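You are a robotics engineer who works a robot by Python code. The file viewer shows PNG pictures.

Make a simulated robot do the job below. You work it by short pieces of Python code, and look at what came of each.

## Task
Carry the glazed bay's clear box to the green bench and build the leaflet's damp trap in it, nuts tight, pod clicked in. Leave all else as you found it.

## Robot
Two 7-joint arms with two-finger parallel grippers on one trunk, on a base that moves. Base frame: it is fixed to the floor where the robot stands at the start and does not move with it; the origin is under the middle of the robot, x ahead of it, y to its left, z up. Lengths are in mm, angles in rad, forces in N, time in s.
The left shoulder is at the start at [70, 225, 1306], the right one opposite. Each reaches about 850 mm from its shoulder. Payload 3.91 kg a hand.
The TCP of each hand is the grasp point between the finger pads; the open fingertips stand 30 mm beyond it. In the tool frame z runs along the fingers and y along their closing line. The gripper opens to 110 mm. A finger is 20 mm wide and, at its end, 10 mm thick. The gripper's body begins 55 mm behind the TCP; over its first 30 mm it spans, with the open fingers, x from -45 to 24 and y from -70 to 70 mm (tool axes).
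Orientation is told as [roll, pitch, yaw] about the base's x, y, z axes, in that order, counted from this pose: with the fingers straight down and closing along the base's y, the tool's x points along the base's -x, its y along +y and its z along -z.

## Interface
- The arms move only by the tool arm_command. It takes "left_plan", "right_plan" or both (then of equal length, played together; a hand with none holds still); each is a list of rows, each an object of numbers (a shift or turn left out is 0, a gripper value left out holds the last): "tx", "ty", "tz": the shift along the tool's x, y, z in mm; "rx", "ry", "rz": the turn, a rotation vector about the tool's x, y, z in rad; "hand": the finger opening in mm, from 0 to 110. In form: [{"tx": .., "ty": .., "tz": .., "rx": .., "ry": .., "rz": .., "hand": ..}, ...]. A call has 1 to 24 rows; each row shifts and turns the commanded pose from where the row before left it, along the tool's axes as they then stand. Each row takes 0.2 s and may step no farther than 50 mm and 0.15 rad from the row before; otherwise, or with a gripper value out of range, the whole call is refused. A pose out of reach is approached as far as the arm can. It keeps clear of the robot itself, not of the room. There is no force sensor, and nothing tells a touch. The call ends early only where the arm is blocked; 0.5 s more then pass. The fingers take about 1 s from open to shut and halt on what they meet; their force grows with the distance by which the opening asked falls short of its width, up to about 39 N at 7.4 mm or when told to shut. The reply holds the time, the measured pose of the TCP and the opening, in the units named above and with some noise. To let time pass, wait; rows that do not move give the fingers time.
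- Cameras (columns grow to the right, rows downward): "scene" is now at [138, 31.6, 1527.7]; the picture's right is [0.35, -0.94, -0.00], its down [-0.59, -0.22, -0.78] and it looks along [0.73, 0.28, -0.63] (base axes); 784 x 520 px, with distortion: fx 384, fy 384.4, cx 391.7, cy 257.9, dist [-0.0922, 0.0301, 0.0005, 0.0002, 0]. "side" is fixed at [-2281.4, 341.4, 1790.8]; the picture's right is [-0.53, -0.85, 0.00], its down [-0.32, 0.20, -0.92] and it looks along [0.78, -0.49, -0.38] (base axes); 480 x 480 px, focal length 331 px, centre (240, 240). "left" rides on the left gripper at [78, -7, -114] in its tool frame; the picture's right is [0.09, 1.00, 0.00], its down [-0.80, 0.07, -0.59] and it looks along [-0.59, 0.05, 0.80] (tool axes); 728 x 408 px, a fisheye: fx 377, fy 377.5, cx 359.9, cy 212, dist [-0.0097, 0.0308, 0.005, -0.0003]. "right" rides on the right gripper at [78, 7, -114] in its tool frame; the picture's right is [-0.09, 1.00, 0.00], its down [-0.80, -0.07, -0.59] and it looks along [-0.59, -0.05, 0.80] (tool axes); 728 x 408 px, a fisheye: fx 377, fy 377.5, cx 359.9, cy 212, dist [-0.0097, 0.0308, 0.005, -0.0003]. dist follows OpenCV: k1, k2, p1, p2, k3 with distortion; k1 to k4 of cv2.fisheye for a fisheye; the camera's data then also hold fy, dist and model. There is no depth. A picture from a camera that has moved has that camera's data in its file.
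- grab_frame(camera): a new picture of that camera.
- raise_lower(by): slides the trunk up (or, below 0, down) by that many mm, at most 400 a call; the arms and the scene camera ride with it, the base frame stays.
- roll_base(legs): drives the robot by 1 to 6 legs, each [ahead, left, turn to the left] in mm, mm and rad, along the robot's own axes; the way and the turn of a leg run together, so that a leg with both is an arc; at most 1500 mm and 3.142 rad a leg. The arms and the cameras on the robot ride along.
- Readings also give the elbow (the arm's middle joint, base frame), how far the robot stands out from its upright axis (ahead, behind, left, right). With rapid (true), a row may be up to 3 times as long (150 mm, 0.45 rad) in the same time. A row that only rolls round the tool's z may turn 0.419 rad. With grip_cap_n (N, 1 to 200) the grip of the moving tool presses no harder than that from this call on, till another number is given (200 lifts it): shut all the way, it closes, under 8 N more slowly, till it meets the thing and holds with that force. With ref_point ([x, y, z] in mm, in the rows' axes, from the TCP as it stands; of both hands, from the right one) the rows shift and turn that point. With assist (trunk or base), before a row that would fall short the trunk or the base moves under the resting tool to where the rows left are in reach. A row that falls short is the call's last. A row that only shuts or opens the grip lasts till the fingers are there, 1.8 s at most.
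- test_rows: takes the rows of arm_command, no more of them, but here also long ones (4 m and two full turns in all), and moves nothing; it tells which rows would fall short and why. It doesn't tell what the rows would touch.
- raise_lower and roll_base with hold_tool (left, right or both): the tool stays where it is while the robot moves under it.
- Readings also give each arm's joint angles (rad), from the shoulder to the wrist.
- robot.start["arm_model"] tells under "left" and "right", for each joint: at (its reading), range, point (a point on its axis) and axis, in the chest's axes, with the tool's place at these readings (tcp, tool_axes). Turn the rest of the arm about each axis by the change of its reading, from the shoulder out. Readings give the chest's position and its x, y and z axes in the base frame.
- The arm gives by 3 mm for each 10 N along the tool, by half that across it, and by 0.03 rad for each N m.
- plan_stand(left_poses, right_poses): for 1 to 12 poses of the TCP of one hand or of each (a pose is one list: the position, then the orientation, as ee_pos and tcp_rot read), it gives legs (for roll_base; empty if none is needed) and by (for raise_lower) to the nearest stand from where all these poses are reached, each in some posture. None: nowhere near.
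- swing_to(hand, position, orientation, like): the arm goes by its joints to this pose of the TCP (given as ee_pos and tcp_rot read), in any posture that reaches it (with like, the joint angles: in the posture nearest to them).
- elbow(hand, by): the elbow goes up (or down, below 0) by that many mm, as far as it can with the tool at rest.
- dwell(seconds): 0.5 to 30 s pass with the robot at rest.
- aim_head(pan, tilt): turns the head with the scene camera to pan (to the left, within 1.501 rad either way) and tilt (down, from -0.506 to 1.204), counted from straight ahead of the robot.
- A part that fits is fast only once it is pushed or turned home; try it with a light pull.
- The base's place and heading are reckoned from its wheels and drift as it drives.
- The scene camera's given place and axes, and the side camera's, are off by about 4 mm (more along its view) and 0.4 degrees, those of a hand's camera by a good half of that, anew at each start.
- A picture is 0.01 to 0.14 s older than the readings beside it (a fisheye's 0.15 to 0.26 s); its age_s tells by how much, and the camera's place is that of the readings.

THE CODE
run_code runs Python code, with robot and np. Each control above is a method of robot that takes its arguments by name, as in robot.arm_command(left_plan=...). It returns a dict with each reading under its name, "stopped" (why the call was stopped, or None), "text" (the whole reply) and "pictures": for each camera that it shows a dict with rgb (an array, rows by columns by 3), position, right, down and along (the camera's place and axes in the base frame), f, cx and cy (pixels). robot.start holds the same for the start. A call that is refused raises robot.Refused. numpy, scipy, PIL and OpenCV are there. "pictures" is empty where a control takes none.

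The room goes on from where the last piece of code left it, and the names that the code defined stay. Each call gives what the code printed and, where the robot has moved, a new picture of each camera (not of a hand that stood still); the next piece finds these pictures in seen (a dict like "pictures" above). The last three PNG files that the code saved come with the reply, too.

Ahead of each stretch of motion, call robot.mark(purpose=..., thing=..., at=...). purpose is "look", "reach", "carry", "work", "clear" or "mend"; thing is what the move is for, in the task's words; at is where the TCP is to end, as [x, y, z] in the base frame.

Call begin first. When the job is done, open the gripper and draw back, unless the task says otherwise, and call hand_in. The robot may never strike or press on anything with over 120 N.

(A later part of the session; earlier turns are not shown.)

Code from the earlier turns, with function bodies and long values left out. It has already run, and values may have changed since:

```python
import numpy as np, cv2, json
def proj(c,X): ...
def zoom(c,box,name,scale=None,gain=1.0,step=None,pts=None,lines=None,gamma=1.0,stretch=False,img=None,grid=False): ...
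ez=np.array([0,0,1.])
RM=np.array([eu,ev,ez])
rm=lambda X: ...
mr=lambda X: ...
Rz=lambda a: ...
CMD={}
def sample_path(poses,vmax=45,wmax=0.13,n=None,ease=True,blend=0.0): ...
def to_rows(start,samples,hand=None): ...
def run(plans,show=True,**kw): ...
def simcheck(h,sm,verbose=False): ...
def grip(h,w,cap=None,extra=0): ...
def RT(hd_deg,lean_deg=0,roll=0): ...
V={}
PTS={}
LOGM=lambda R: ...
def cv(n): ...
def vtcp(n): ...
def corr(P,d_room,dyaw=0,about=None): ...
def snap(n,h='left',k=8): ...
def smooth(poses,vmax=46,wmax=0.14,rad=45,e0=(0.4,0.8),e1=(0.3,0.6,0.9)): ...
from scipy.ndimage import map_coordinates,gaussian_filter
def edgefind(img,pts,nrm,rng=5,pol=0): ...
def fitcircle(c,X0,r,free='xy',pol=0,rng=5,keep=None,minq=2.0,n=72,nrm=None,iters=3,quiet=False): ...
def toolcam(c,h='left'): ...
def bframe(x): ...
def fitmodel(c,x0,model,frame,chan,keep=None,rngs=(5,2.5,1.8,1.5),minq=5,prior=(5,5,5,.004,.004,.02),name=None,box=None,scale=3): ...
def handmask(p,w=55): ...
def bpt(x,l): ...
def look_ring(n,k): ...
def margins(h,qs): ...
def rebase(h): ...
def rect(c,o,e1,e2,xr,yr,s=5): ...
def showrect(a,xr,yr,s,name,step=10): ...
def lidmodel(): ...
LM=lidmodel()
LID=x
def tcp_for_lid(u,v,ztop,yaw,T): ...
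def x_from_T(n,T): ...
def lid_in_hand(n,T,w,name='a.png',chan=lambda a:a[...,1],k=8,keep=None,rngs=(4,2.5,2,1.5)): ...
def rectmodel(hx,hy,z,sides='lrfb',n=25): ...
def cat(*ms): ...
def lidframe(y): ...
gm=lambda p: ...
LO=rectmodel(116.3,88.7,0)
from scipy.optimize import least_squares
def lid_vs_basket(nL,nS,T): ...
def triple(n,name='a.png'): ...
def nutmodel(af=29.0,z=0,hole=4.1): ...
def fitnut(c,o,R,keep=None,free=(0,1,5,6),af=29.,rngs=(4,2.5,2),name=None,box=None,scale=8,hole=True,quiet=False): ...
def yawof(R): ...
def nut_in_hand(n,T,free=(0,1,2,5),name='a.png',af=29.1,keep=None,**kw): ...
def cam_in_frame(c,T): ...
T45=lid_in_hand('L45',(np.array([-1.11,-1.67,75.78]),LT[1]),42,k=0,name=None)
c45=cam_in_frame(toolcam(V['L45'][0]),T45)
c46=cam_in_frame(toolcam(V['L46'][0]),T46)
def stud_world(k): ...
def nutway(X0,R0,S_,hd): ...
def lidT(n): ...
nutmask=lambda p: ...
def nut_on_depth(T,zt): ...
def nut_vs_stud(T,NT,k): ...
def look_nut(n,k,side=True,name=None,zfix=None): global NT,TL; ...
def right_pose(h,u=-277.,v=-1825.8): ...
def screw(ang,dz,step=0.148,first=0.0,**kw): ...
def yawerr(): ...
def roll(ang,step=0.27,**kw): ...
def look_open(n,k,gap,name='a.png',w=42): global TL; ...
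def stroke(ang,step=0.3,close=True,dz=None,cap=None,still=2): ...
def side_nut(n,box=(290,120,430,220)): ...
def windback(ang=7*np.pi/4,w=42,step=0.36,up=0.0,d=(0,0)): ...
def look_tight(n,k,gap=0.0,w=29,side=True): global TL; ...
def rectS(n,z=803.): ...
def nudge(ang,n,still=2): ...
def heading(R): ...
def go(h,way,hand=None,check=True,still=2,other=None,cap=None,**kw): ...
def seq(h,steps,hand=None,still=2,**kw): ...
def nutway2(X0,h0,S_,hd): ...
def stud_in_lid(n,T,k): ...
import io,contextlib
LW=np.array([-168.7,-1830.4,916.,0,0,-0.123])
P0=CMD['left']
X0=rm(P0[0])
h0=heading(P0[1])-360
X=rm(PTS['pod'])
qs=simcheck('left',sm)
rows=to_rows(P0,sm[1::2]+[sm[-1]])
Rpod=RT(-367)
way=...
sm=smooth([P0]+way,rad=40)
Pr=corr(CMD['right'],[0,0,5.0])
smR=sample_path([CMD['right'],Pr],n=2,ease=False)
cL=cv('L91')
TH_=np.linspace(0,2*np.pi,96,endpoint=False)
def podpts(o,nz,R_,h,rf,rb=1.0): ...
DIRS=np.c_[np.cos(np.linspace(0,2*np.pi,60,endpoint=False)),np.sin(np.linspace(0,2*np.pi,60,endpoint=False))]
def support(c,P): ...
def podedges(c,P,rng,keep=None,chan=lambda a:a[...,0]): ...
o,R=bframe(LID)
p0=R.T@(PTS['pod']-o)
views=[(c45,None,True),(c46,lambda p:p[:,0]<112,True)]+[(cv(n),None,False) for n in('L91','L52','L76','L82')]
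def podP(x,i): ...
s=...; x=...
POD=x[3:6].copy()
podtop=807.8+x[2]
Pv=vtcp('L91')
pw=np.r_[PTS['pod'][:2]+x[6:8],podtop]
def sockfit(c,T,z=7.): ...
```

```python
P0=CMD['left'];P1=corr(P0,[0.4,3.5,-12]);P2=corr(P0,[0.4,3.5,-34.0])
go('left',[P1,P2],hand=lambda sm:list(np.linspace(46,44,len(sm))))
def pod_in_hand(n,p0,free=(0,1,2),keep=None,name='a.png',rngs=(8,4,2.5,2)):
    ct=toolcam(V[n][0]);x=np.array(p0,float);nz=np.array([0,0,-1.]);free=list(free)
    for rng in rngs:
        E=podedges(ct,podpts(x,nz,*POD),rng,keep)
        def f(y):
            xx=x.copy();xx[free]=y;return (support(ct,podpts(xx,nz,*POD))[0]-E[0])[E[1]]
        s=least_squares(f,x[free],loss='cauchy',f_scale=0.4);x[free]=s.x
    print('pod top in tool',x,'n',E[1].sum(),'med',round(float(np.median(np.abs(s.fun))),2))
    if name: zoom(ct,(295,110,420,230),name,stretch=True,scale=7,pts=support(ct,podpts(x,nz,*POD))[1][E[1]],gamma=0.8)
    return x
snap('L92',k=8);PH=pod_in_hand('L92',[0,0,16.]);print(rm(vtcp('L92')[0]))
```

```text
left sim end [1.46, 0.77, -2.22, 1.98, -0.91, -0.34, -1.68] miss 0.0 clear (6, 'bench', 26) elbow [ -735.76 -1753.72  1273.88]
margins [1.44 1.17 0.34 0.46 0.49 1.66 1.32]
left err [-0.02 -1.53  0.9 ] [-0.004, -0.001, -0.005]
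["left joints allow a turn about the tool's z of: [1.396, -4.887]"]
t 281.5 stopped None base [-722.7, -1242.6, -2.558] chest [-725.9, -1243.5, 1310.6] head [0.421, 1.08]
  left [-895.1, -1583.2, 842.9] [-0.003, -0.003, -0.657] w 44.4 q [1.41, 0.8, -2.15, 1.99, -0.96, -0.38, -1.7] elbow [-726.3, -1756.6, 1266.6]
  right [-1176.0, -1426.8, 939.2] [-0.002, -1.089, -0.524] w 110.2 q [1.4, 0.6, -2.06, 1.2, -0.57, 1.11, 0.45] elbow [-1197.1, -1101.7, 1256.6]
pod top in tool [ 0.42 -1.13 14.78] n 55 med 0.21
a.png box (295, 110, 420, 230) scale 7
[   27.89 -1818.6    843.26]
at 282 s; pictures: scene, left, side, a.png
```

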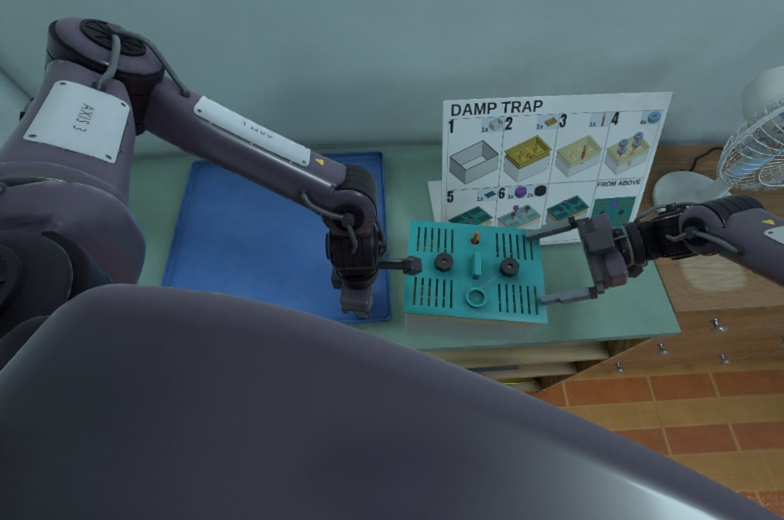

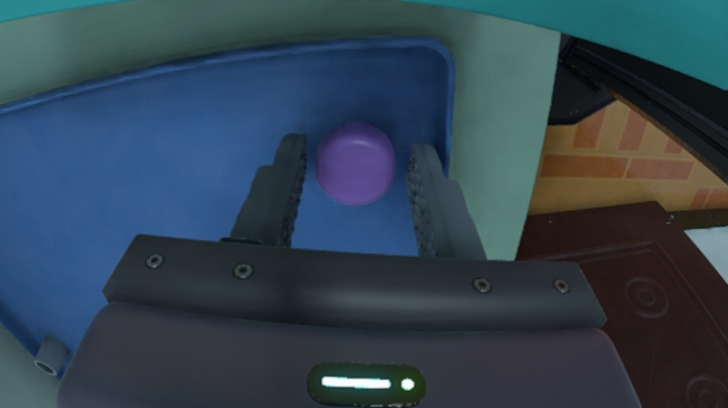

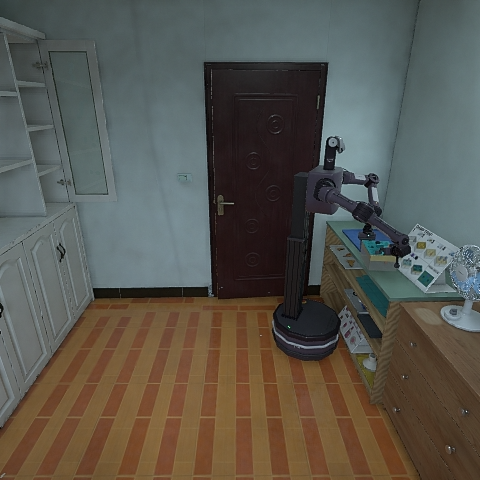

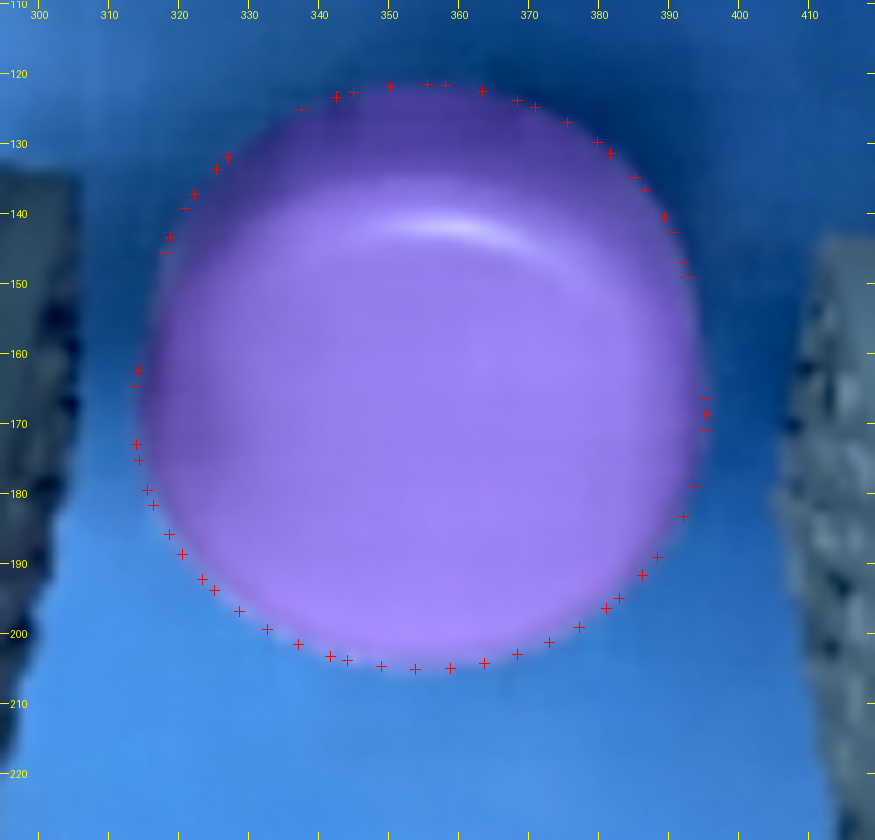

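```python
P0=CMD['left'];P1=(P0[0]+P0[1]@np.array([0.0,-0.5,-1.0]),P0[1])
r=run({'left':(to_rows(P0,[P1],40)+[{'hand':0.0},{'tx':0.0}],[P1])},grip_cap_n=200)
snap('L93',k=8);PH=pod_in_hand('L93',[0,0,16.],keep=lambda p:np.abs(p[:,0]-357)<34)
LWs=LW.copy()
for n,lw in(('L81',[-168.5,-1832.,916.,0,0,-0.105]),('L79',[-168.5,-1832.,916.,0,0,-0.105]),('L75',[-168.9,-1831.7,916.,0,0,-0.11]),('L70',[-169.3,-1824.,916.,0,0,0.])):
    LW=np.array(lw)
    with contextlib.redirect_stdout(io.StringIO()):
        T=lid_in_hand(n,lidT(n),29,chan=lambda a:a[...,1]-a[...,0],k=0,keep=nutmask,rngs=(7,4,2.5),name=None);T=lid_in_hand(n,T,29,k=0,keep=nutmask,rngs=(2.5,2,1.5),name=None)
    print(n);sockfit(toolcam(V[n][0]),T,8.)
LW=LWs
print('L45');sockfit(toolcam(V['L45'][0]),T45,8.)
cs=snap('S93','scene',k=8)
yl=fitmodel(cv('S93'),LW,cat(LM,(LO[0],LO[1],-LO[2])),lidframe,lambda a:a[...,1]-a[...,0],rngs=(3,2,1.5,1.2),prior=(5,5,.3,.002,.002,.02))
```

```text
left err [-0.72 -2.34  0.2 ] [-0.002, -0.004, -0.002]
["left joints allow a turn about the tool's z of: [1.396, -4.887]"]
t 282.6 stopped None base [-722.7, -1242.6, -2.558] chest [-725.8, -1243.6, 1310.6] head [0.421, 1.08]
  left [-896.1, -1584.4, 843.2] [0.001, -0.004, -0.654] w 31.9 q [1.41, 0.8, -2.15, 1.98, -0.96, -0.37, -1.7] elbow [-723.7, -1756.1, 1266.2]
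  right [-1176.0, -1426.9, 939.3] [-0.002, -1.089, -0.524] w 110.2 q [1.4, 0.6, -2.06, 1.2, -0.57, 1.11, 0.45] elbow [-1197.1, -1101.7, 1256.6]
pod top in tool [ 0.1  -0.19 15.51] n 35 med 0.19
a.png box (295, 110, 420, 230) scale 7
L81
  ring 16.7 [-0.4  55.85  8.  ] 17.01
  ring 13.8 [-0.51 55.84  8.  ] 13.9
  ring 12.3 [ 0.69 55.97  8.  ] 12.37
L79
  ring 16.7 [-0.34 55.81  8.  ] 17.05
  ring 13.8 [-0.38 55.84  8.  ] 13.91
  ring 12.3 [ 0.81 55.94  8.  ] 12.48
L75
  ring 16.7 [ 0.62 56.26  8.01] 16.91
  ring 13.8 [ 0.87 56.28  8.01] 13.92
  ring 12.3 [-0.52 55.65  7.99] 12.41
L70
  ring 16.7 [ 0.35 55.92  8.  ] 17.02
  ring 13.8 [ 0.51 55.95  8.  ] 13.92
  ring 12.3 [-0.86 55.91  8.  ] 12.36
L45
  ring 16.7 [ 0.07 56.15  8.  ] 17.01
  ring 13.8 [-0.15 56.34  8.  ] 13.77
  ring 12.3 [ 0.  54.9  8. ] 12.41
model [ -168.97 -1832.58   915.63] [   2.58   -0.9  -122.94] n 466 med res px 0.29 sd [0.12 0.21 0.41]
at 283 s; pictures: scene, left, side, a.png
```

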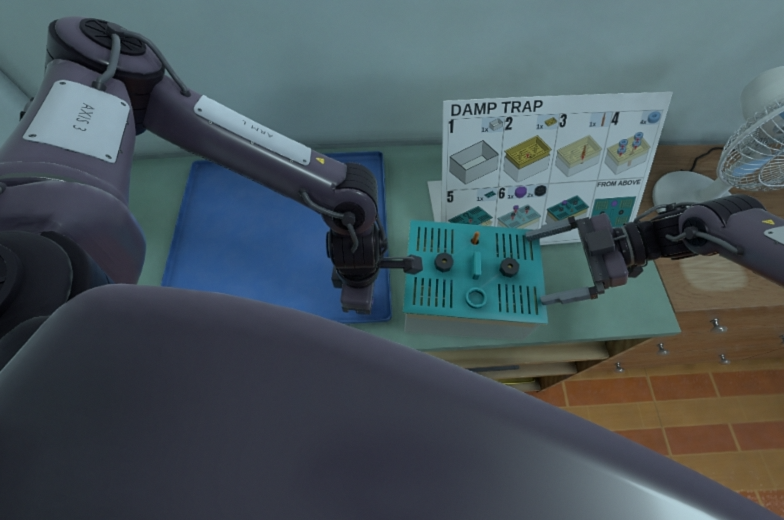

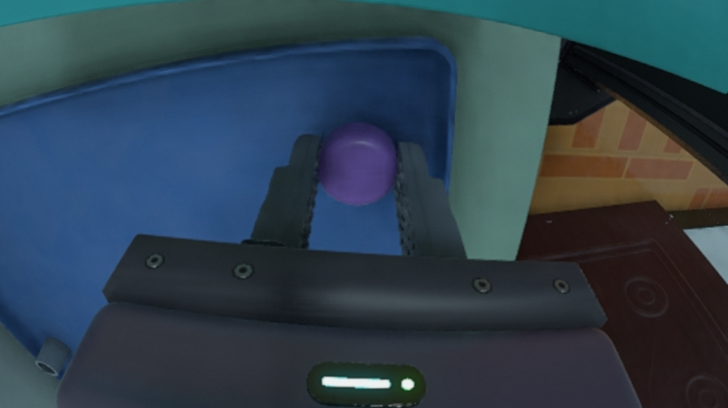

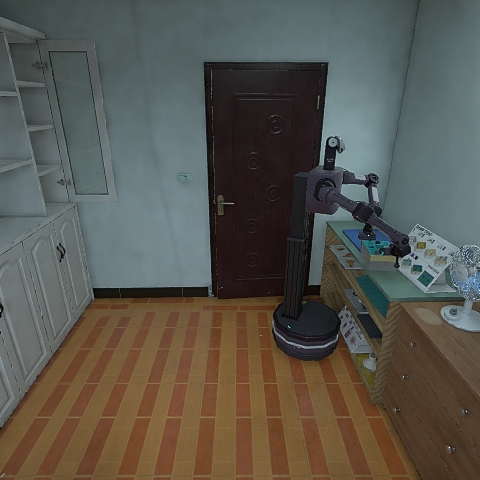

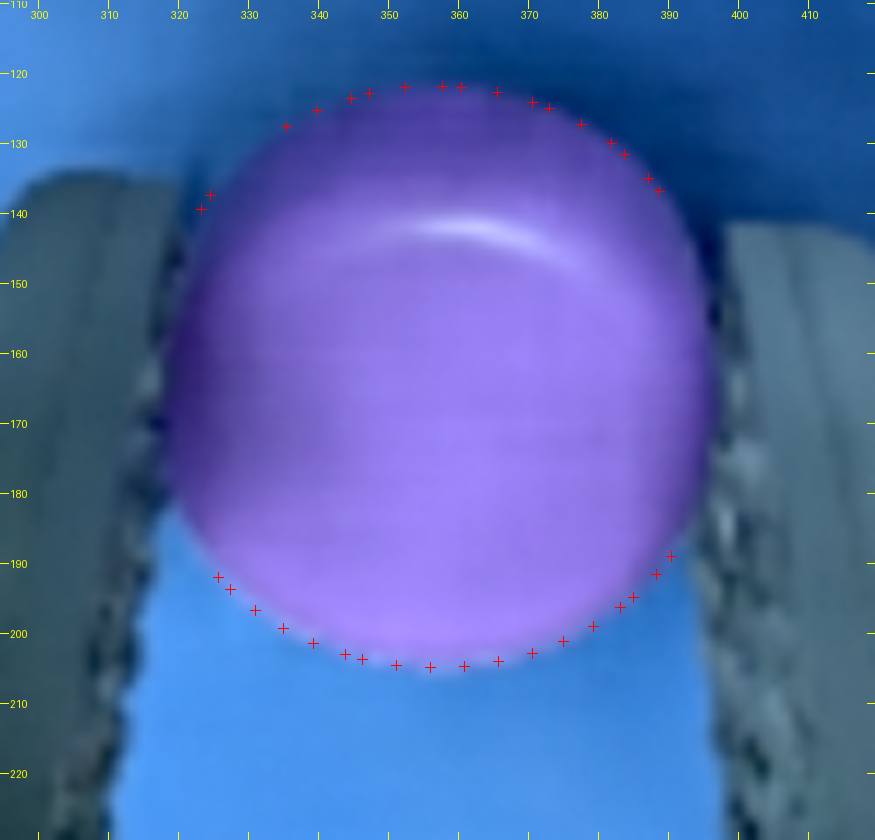

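```python
LW=np.array([-168.8,-1831.0,916.,0,0,-0.123]);SOCK=np.array([0,55.95,8.3]);S_=rm(bpt(LW,SOCK));print(S_)
P0=CMD['left'];X0=rm(P0[0]);Rs=RT(-325)
way=[(mr([X0[0],X0[1],945.]),RT(-364)),(mr([-40,-1812,992.]),RT(-348)),(mr([S_[0]+8,S_[1]-2,992.]),RT(-327)),(mr([S_[0]+0.3,S_[1]+1.0,S_[2]+4+PH[2]+24]),Rs)]
sm=smooth([P0]+way,rad=40)
for p,R in sm: print(rm(p).round(),end=' | ')
robot.mark(purpose="carry",thing="purple pod",at=mr([S_[0],S_[1],S_[2]+PH[2]+16]).tolist())
go('left',way,rad=40,still=3)
podmask=lambda p:handmask(p,33)&(p[:,1]>3)&(np.hypot(p[:,0]-357,p[:,1]-160)>55)
def look_pod(n,name='a.png',zfix=None,fit=True):
    global PH,TL
    snap('L'+n,k=6)
    P_=pod_in_hand('L'+n,PH,keep=lambda p:np.abs(p[:,0]-357)<34,name=None,rngs=(4,2.5,2))
    if zfix is not None: P_=pod_in_hand('L'+n,[0,0,zfix],free=(0,1),keep=lambda p:np.abs(p[:,0]-357)<34,name=None,rngs=(4,2.5,2))
    with contextlib.redirect_stdout(io.StringIO()):
        T=lid_in_hand('L'+n,lidT('L'+n),33,chan=lambda a:a[...,1]-a[...,0],k=0,keep=podmask,rngs=(7,4,2.5),name=None)
        TL=lid_in_hand('L'+n,T,33,chan=lambda a:a[...,1],k=0,keep=podmask,rngs=(2.5,2,1.5),name=name)
    Rr=TL[1]@Rz(np.pi).T;d=Rr.T@(P_+[0,0,24]-TL[0])-SOCK
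    Pv=vtcp('L'+n);w=np.r_[rm(Pv[0]+Pv[1]@TL[0]),LOGM(Pv[1]@TL[1]@Rz(np.pi).T@RM)*1000]
    print('plug bottom rel socket top (lid axes)',d,'tool axis',np.round(Rr.T@[0,0,-1],4).tolist());print('lid world',w,'TCP above lid',round(float(-(TL[1].T@TL[0])[2]),2),'cmd z',round(CMD['left'][0][2],2))
    cr=snap('R'+n,'right',k=10);zoom(cr,(380,120,480,200),'b.png',stretch=True,grid=True,gamma=0.7,scale=11)
    return d
d=look_pod('94',zfix=15.5)
```

```text
[ -161.94 -1775.47   924.3 ]
[   27. -1818.   860.] | [   27. -1818.   894.] | [   21. -1817.   936.] | [   -0. -1815.   964.] | [  -32. -1812.   983.] | [  -69. -1803.   992.] | [ -109. -1791.   992.] | [ -140. -1782.   990.] | [ -158. -1776.   980.] | [ -162. -1774.   968.] | left sim end [1.56, 0.24, -1.83, 1.81, -1.32, -0.07, -0.51] miss 0.0 clear (24, 'bench', 26) elbow [ -874.15 -1673.04  1304.2 ]
margins [1.31 0.64 0.43 0.32 0.12 1.66 1.33]
left err [ 0.12 -3.98  1.39] [0.004, 0.001, -0.003]
["left joints allow a turn about the tool's z of: [2.967, -3.491]"]
t 286.2 stopped None base [-722.7, -1242.6, -2.558] chest [-726.0, -1243.2, 1308.3] head [0.421, 1.08]
  left [-1036.4, -1453.3, 969.2] [0.004, 0.001, 0.078] w 31.9 q [1.7, 0.22, -1.95, 1.86, -1.19, 0.02, -0.45] elbow [-873.6, -1667.2, 1340.3]
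  right [-1175.6, -1426.4, 939.5] [-0.005, -1.09, -0.523] w 110.2 q [1.4, 0.6, -2.06, 1.21, -0.57, 1.11, 0.46] elbow [-1202.0, -1100.2, 1256.6]
pod top in tool [ 0.62 -0.16 14.41] n 35 med 0.14
pod top in tool [ 0.13 -0.13 15.5 ] n 34 med 0.19
plug bottom rel socket top (lid axes) [ 0.28 -1.03  6.1 ] tool axis [0.0025, -0.0037, 1.0]
lid world [ -167.06 -1831.26   917.52    -1.54    -0.1   -121.66] TCP above lid 53.9 cmd z 967.81
b.png box (380, 120, 480, 200) scale 11
at 286 s; pictures: scene, left, side, a.png, b.png
```

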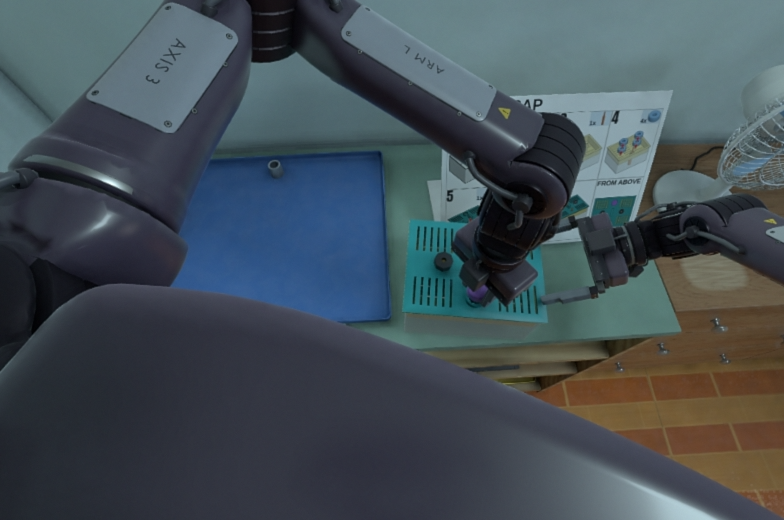

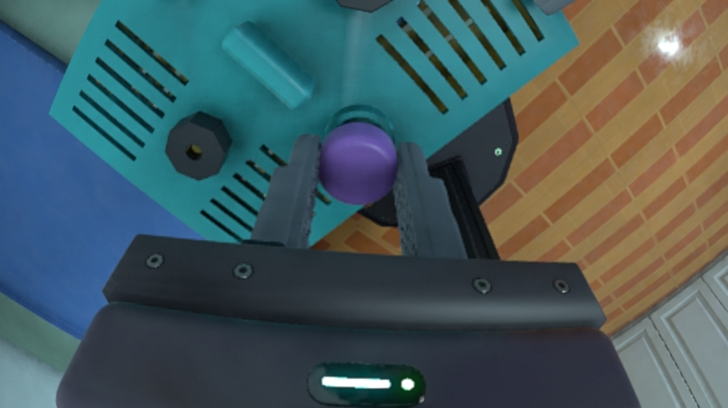

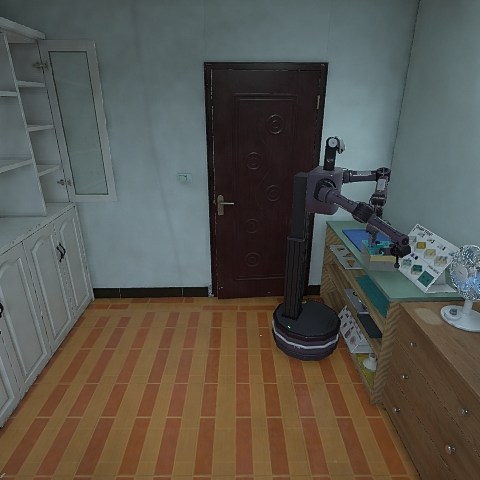

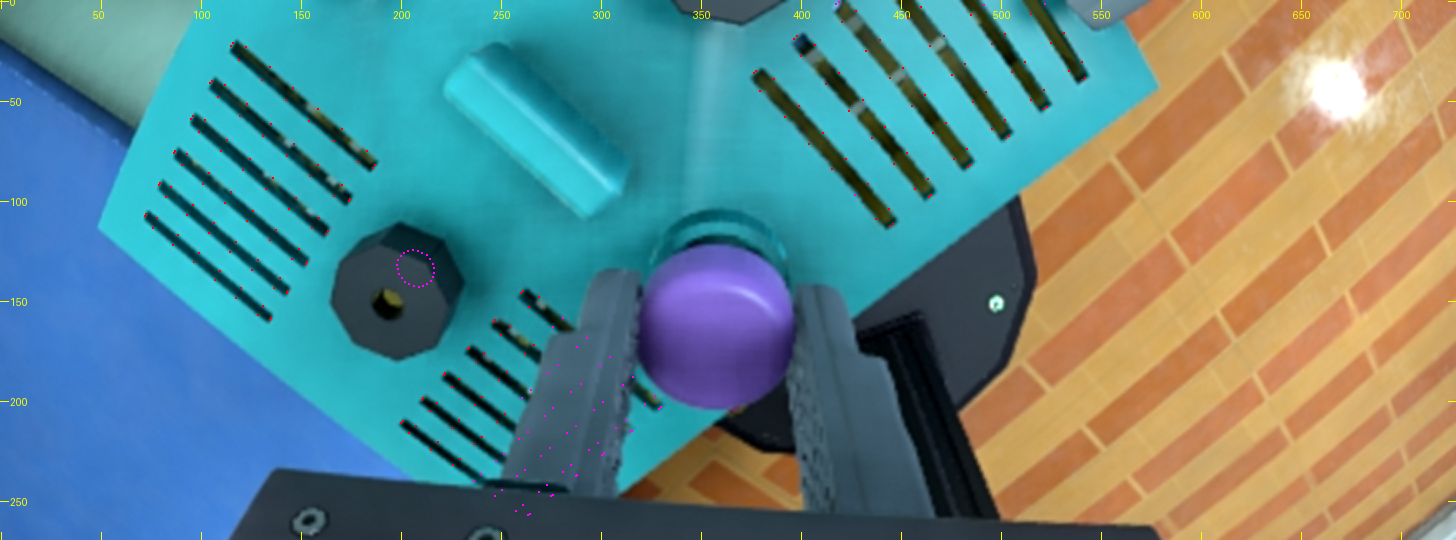

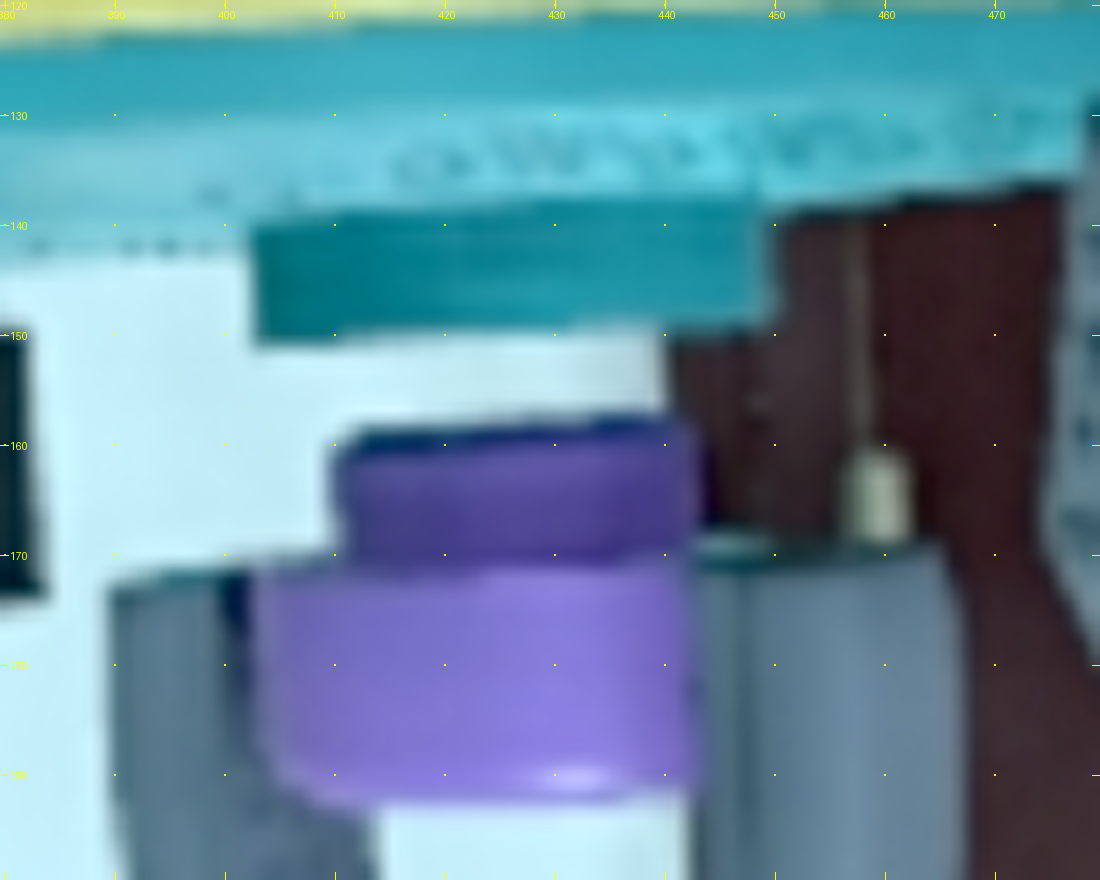

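```python
P0=CMD['left'];P1=corr(P0,[-0.2,0.7,-4]);P2=corr(P0,[-0.2,0.7,-14.4])
seq('left',[(P1,1),(P2,4)],still=3)
d=look_pod('95',zfix=15.5,name=None)
```

```text
left err [-0.87 -2.49  1.29] [-0.001, -0.0, -0.003]
["left joints allow a turn about the tool's z of: [2.793, -3.491]"]
t 287.9 stopped None base [-722.7, -1242.6, -2.558] chest [-724.7, -1240.8, 1309.1] head [0.421, 1.08]
  left [-1037.2, -1451.1, 954.7] [-0.001, 0.0, 0.078] w 31.9 q [1.69, 0.19, -1.99, 1.83, -1.16, 0.0, -0.46] elbow [-881.2, -1662.5, 1336.0]
  right [-1175.5, -1425.9, 939.5] [-0.003, -1.09, -0.522] w 110.2 q [1.4, 0.6, -2.06, 1.21, -0.57, 1.11, 0.46] elbow [-1199.8, -1099.6, 1256.1]
pod top in tool [ 0.95 -0.01 13.71] n 37 med 0.22
pod top in tool [-0.14 -0.14 15.5 ] n 36 med 0.42
plug bottom rel socket top (lid axes) [ 0.26 -0.18 -7.56] tool axis [-0.002, -0.0015, 1.0]
lid world [ -169.15 -1831.71   916.06    -1.5     -1.51  -123.93] TCP above lid 40.24 cmd z 953.41
b.png box (380, 120, 480, 200) scale 11
at 288 s; pictures: scene, left, side, b.png
```

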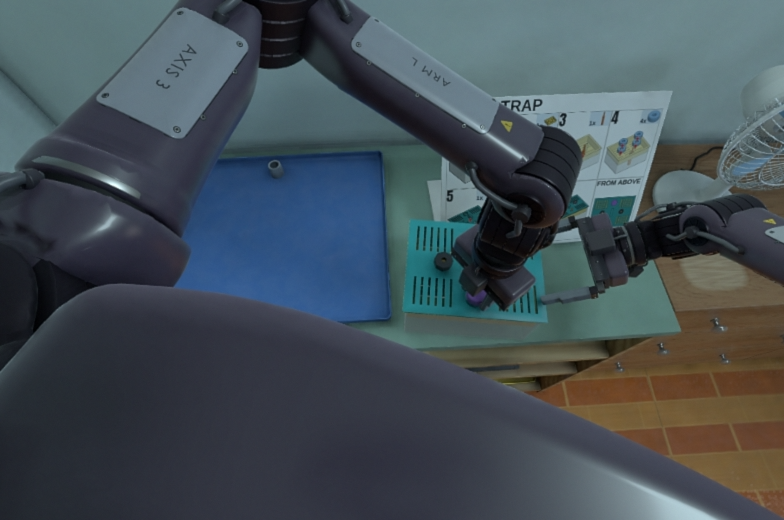

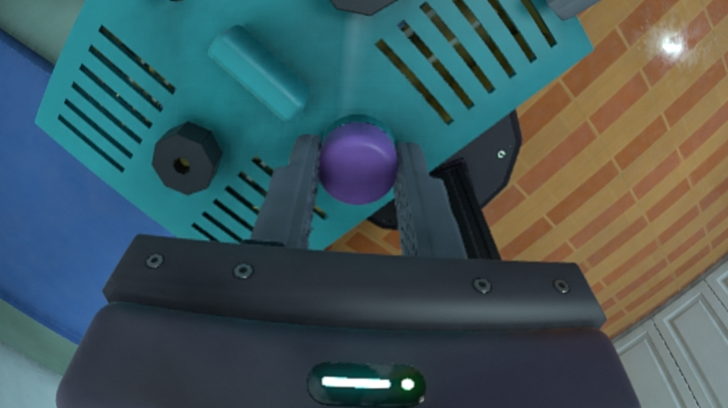

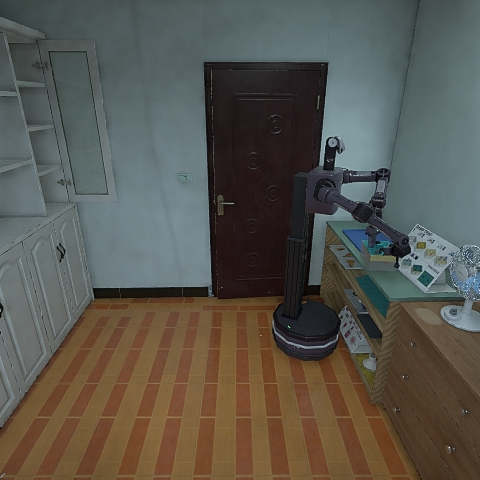

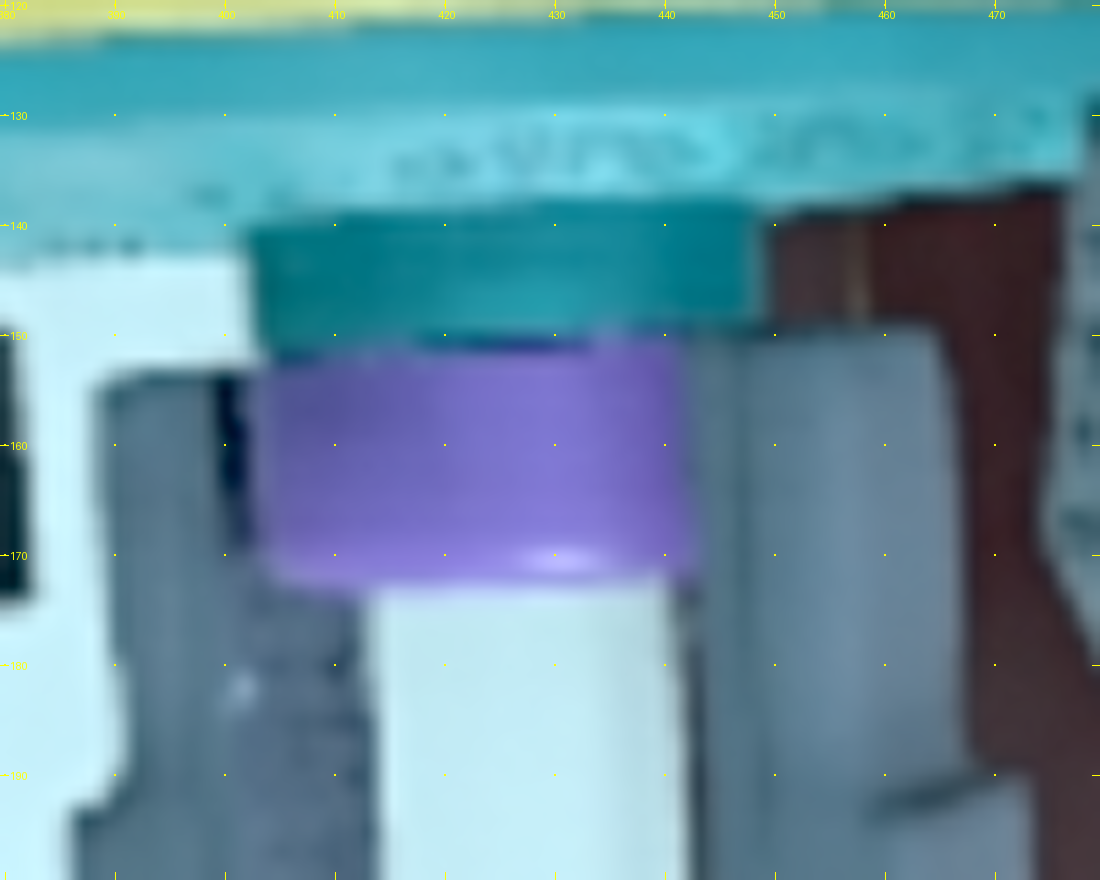

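```python
PSEAT=CMD['left']
P1=corr(PSEAT,[0,0,-8.5])
robot.mark(purpose="work",thing="purple pod (press it home)",at=(PSEAT[0]-ez*1).tolist())
seq('left',[(P1,3)],still=3)
d=look_pod('96',zfix=15.5,name=None)
def edge_y(n,x0,x1,y0,y1,ch=1):
    g=V[n][0]['rgb'][...,ch].astype(float);pr=g[y0:y1,x0:x1].mean(1);dg=np.abs(np.diff(pr));i=dg.argmax();s_=slice(max(i-2,0),i+3);return round(float(y0+.5+(np.arange(len(dg))[s_]*dg[s_]).sum()/dg[s_].sum()),2)
def podheight(n): a=edge_y(n,420,434,162,200);b=edge_y(n,420,434,134,143);print(n,'pod top y',a,'socket foot y',b,'diff',round(a-b,2))
for n in('R94','R95','R96'): podheight(n)
```

```text
left err [-0.87 -2.39  9.79] [-0.003, 0.004, -0.003]
["left joints allow a turn about the tool's z of: [2.793, -3.491]"]
t 289.3 stopped None base [-722.6, -1242.6, -2.558] chest [-723.1, -1241.2, 1309.9] head [0.421, 1.08]
  left [-1037.2, -1451.0, 954.7] [-0.003, 0.004, 0.078] w 31.9 q [1.68, 0.19, -1.99, 1.83, -1.16, 0.0, -0.46] elbow [-880.5, -1659.9, 1337.5]
  right [-1174.7, -1425.6, 938.6] [-0.005, -1.088, -0.522] w 110.2 q [1.4, 0.6, -2.06, 1.2, -0.57, 1.11, 0.46] elbow [-1199.8, -1098.6, 1255.4]
pod top in tool [ 0.99 -0.03 13.65] n 37 med 0.19
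pod top in tool [-0.12 -0.19 15.5 ] n 37 med 0.4
plug bottom rel socket top (lid axes) [ 0.25 -0.25 -7.56] tool axis [-0.0005, 0.0005, 1.0]
lid world [ -168.71 -1830.08   916.42    -4.11    -0.93  -122.32] TCP above lid 40.24 cmd z 944.91
b.png box (380, 120, 480, 200) scale 11
R94 pod top y 193.07 socket foot y 137.41 diff 55.66
R95 pod top y 173.02 socket foot y 137.49 diff 35.53
R96 pod top y 173.35 socket foot y 137.62 diff 35.73
at 289 s; pictures: scene, side, b.png
```

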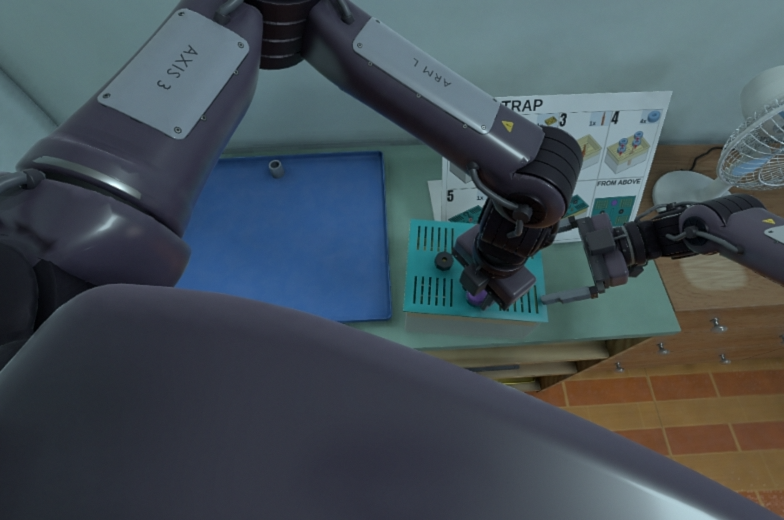

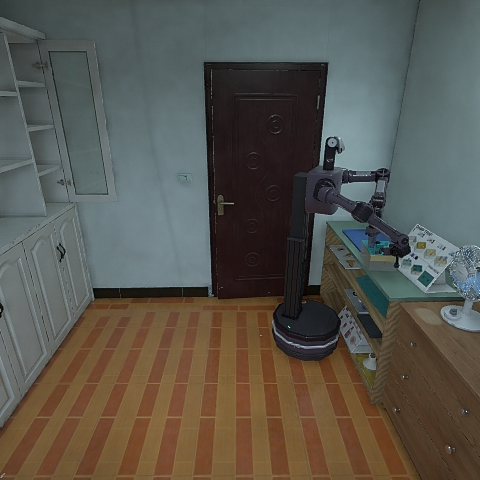

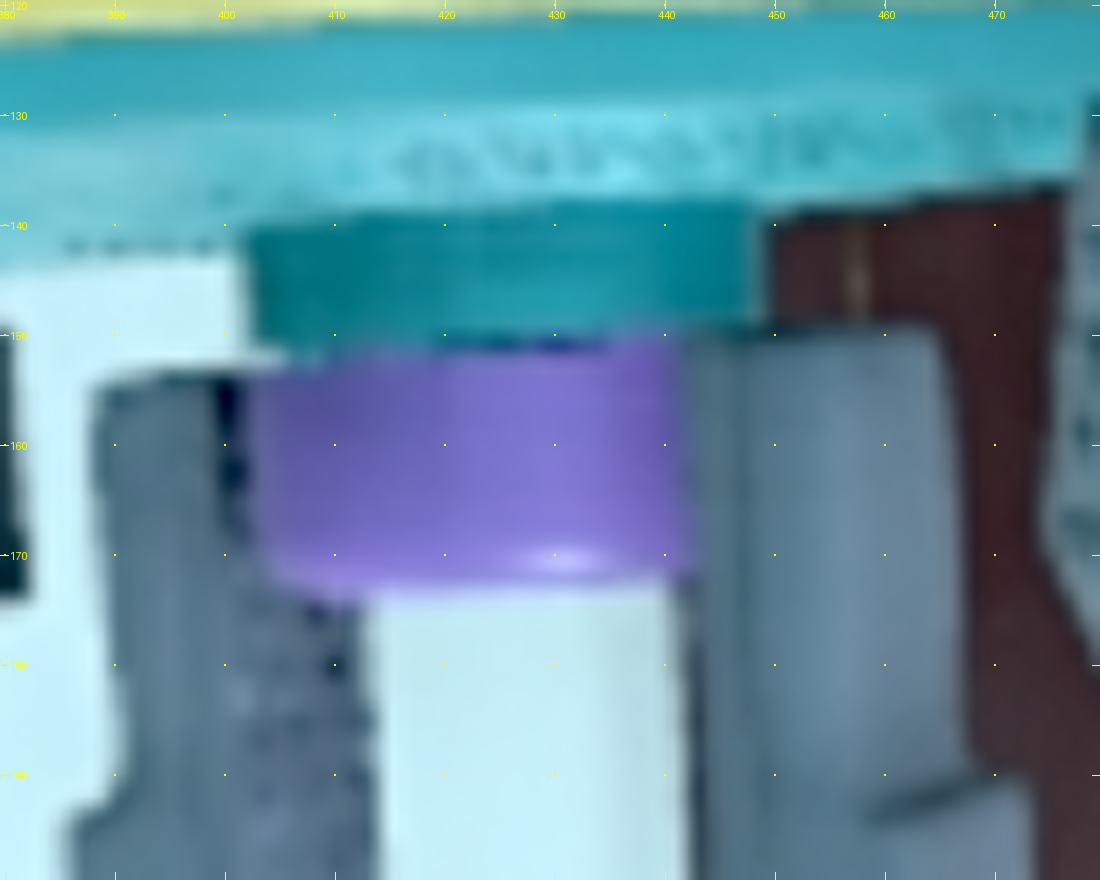

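```python
P1=corr(PSEAT,[0,0,3.8])
robot.mark(purpose="work",thing="purple pod (light pull to check)",at=P1[0].tolist())
seq('left',[(PSEAT,2),(P1,2)],still=3)
d=look_pod('97',zfix=15.5,name=None);podheight('R97')
zoom(V['R97'][0],(130,90,590,200),'c.png',stretch=True,scale=3)
```

```text
left err [-0.87 -1.29  0.59] [0.003, 0.003, -0.006]
["left joints allow a turn about the tool's z of: [2.967, -3.491]"]
t 290.9 stopped None base [-722.7, -1242.6, -2.558] chest [-726.2, -1242.6, 1309.1] head [0.421, 1.08]
  left [-1037.2, -1449.9, 957.8] [0.003, 0.003, 0.075] w 31.9 q [1.69, 0.2, -1.98, 1.84, -1.16, 0.0, -0.45] elbow [-881.7, -1665.1, 1334.4]
  right [-1176.4, -1427.1, 939.3] [-0.004, -1.09, -0.523] w 110.2 q [1.4, 0.6, -2.06, 1.21, -0.57, 1.11, 0.46] elbow [-1200.7, -1096.3, 1257.1]
pod top in tool [ 0.92 -0.02 13.77] n 33 med 0.1
pod top in tool [ 0.06 -0.18 15.5 ] n 32 med 0.43
plug bottom rel socket top (lid axes) [-0.02  0.16 -4.63] tool axis [0.0035, -0.0041, 1.0]
lid world [ -169.16 -1830.27   914.53    -1.72     0.06  -121.96] TCP above lid 43.17 cmd z 957.21
b.png box (380, 120, 480, 200) scale 11
R97 pod top y 177.64 socket foot y 137.55 diff 40.09
c.png box (130, 90, 590, 200) scale 3
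at 291 s; pictures: scene, side, b.png, c.png
```

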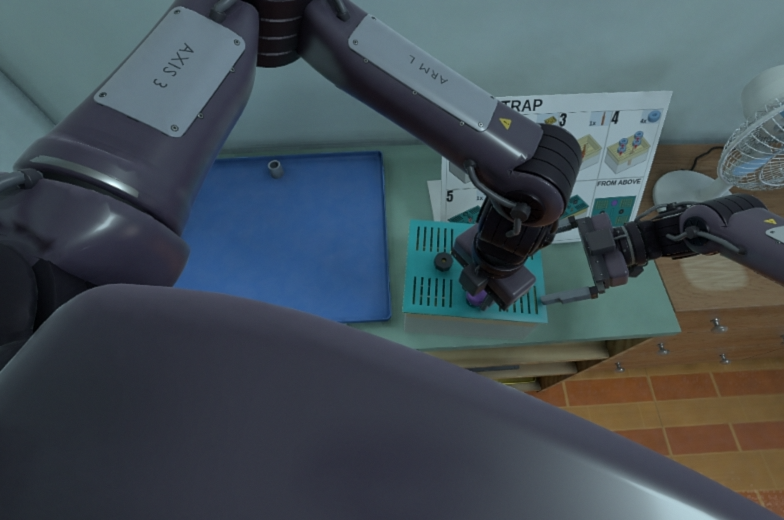

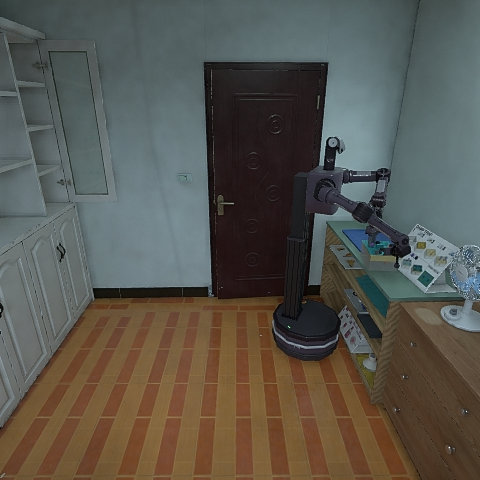

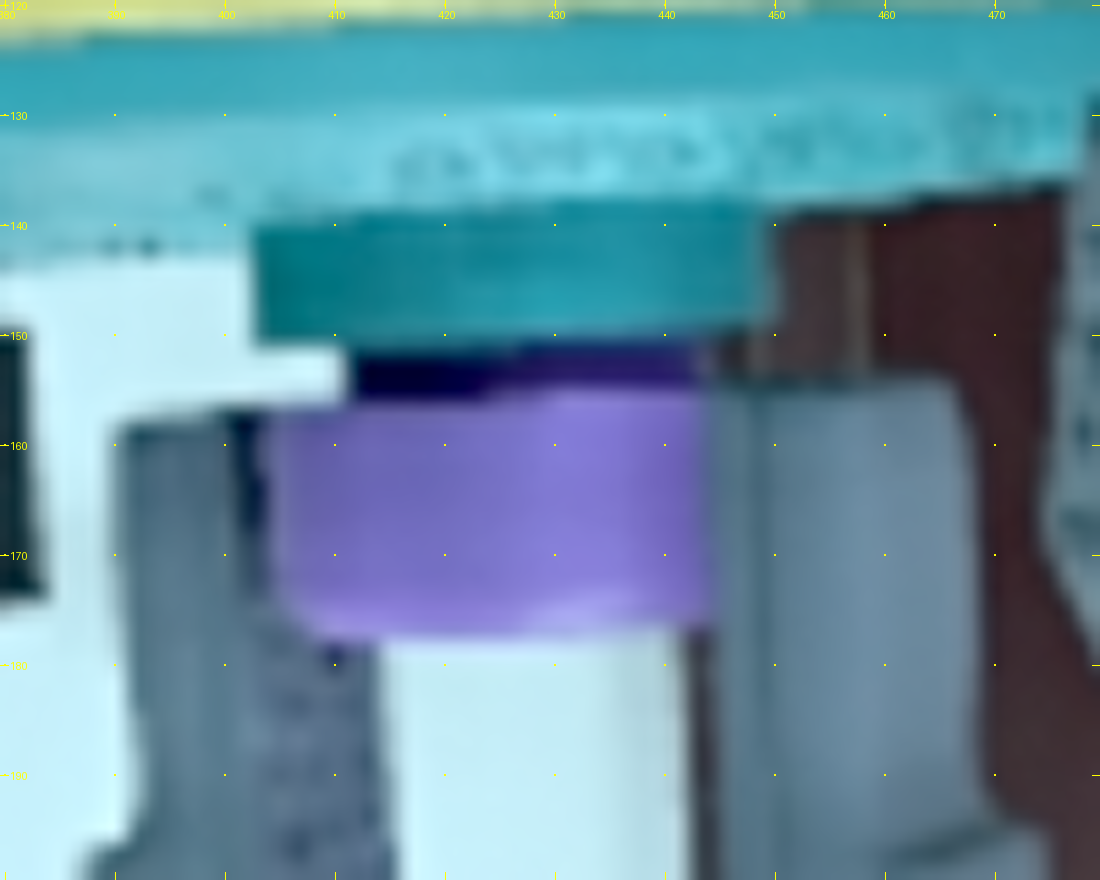

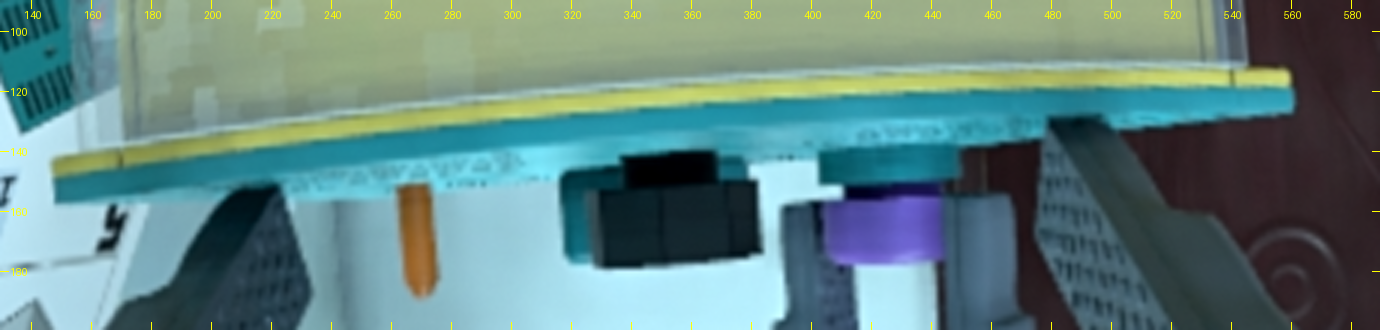

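```python
robot.mark(purpose="mend",thing="purple pod",at=CMD['left'][0].tolist())
grip('left',39,extra=2)
cr=snap('R98','right',k=10);zoom(cr,(380,120,480,200),'b.png',stretch=True,grid=True,gamma=0.7,scale=11);podheight('R98')
snap('L98',k=6);P_=pod_in_hand('L98',[0,0,17.],keep=lambda p:np.abs(p[:,0]-357)<39)
```

```text
left width 38.8 stopped None [-1037.3, -1449.7, 957.9] [0.003, 0.003, 0.077]
b.png box (380, 120, 480, 200) scale 11
R98 pod top y 174.81 socket foot y 137.46 diff 37.35
pod top in tool [ 0.78 -0.23 15.93] n 51 med 0.26
a.png box (295, 110, 420, 230) scale 7
at 292 s; pictures: scene, left, side, b.png, a.png
```

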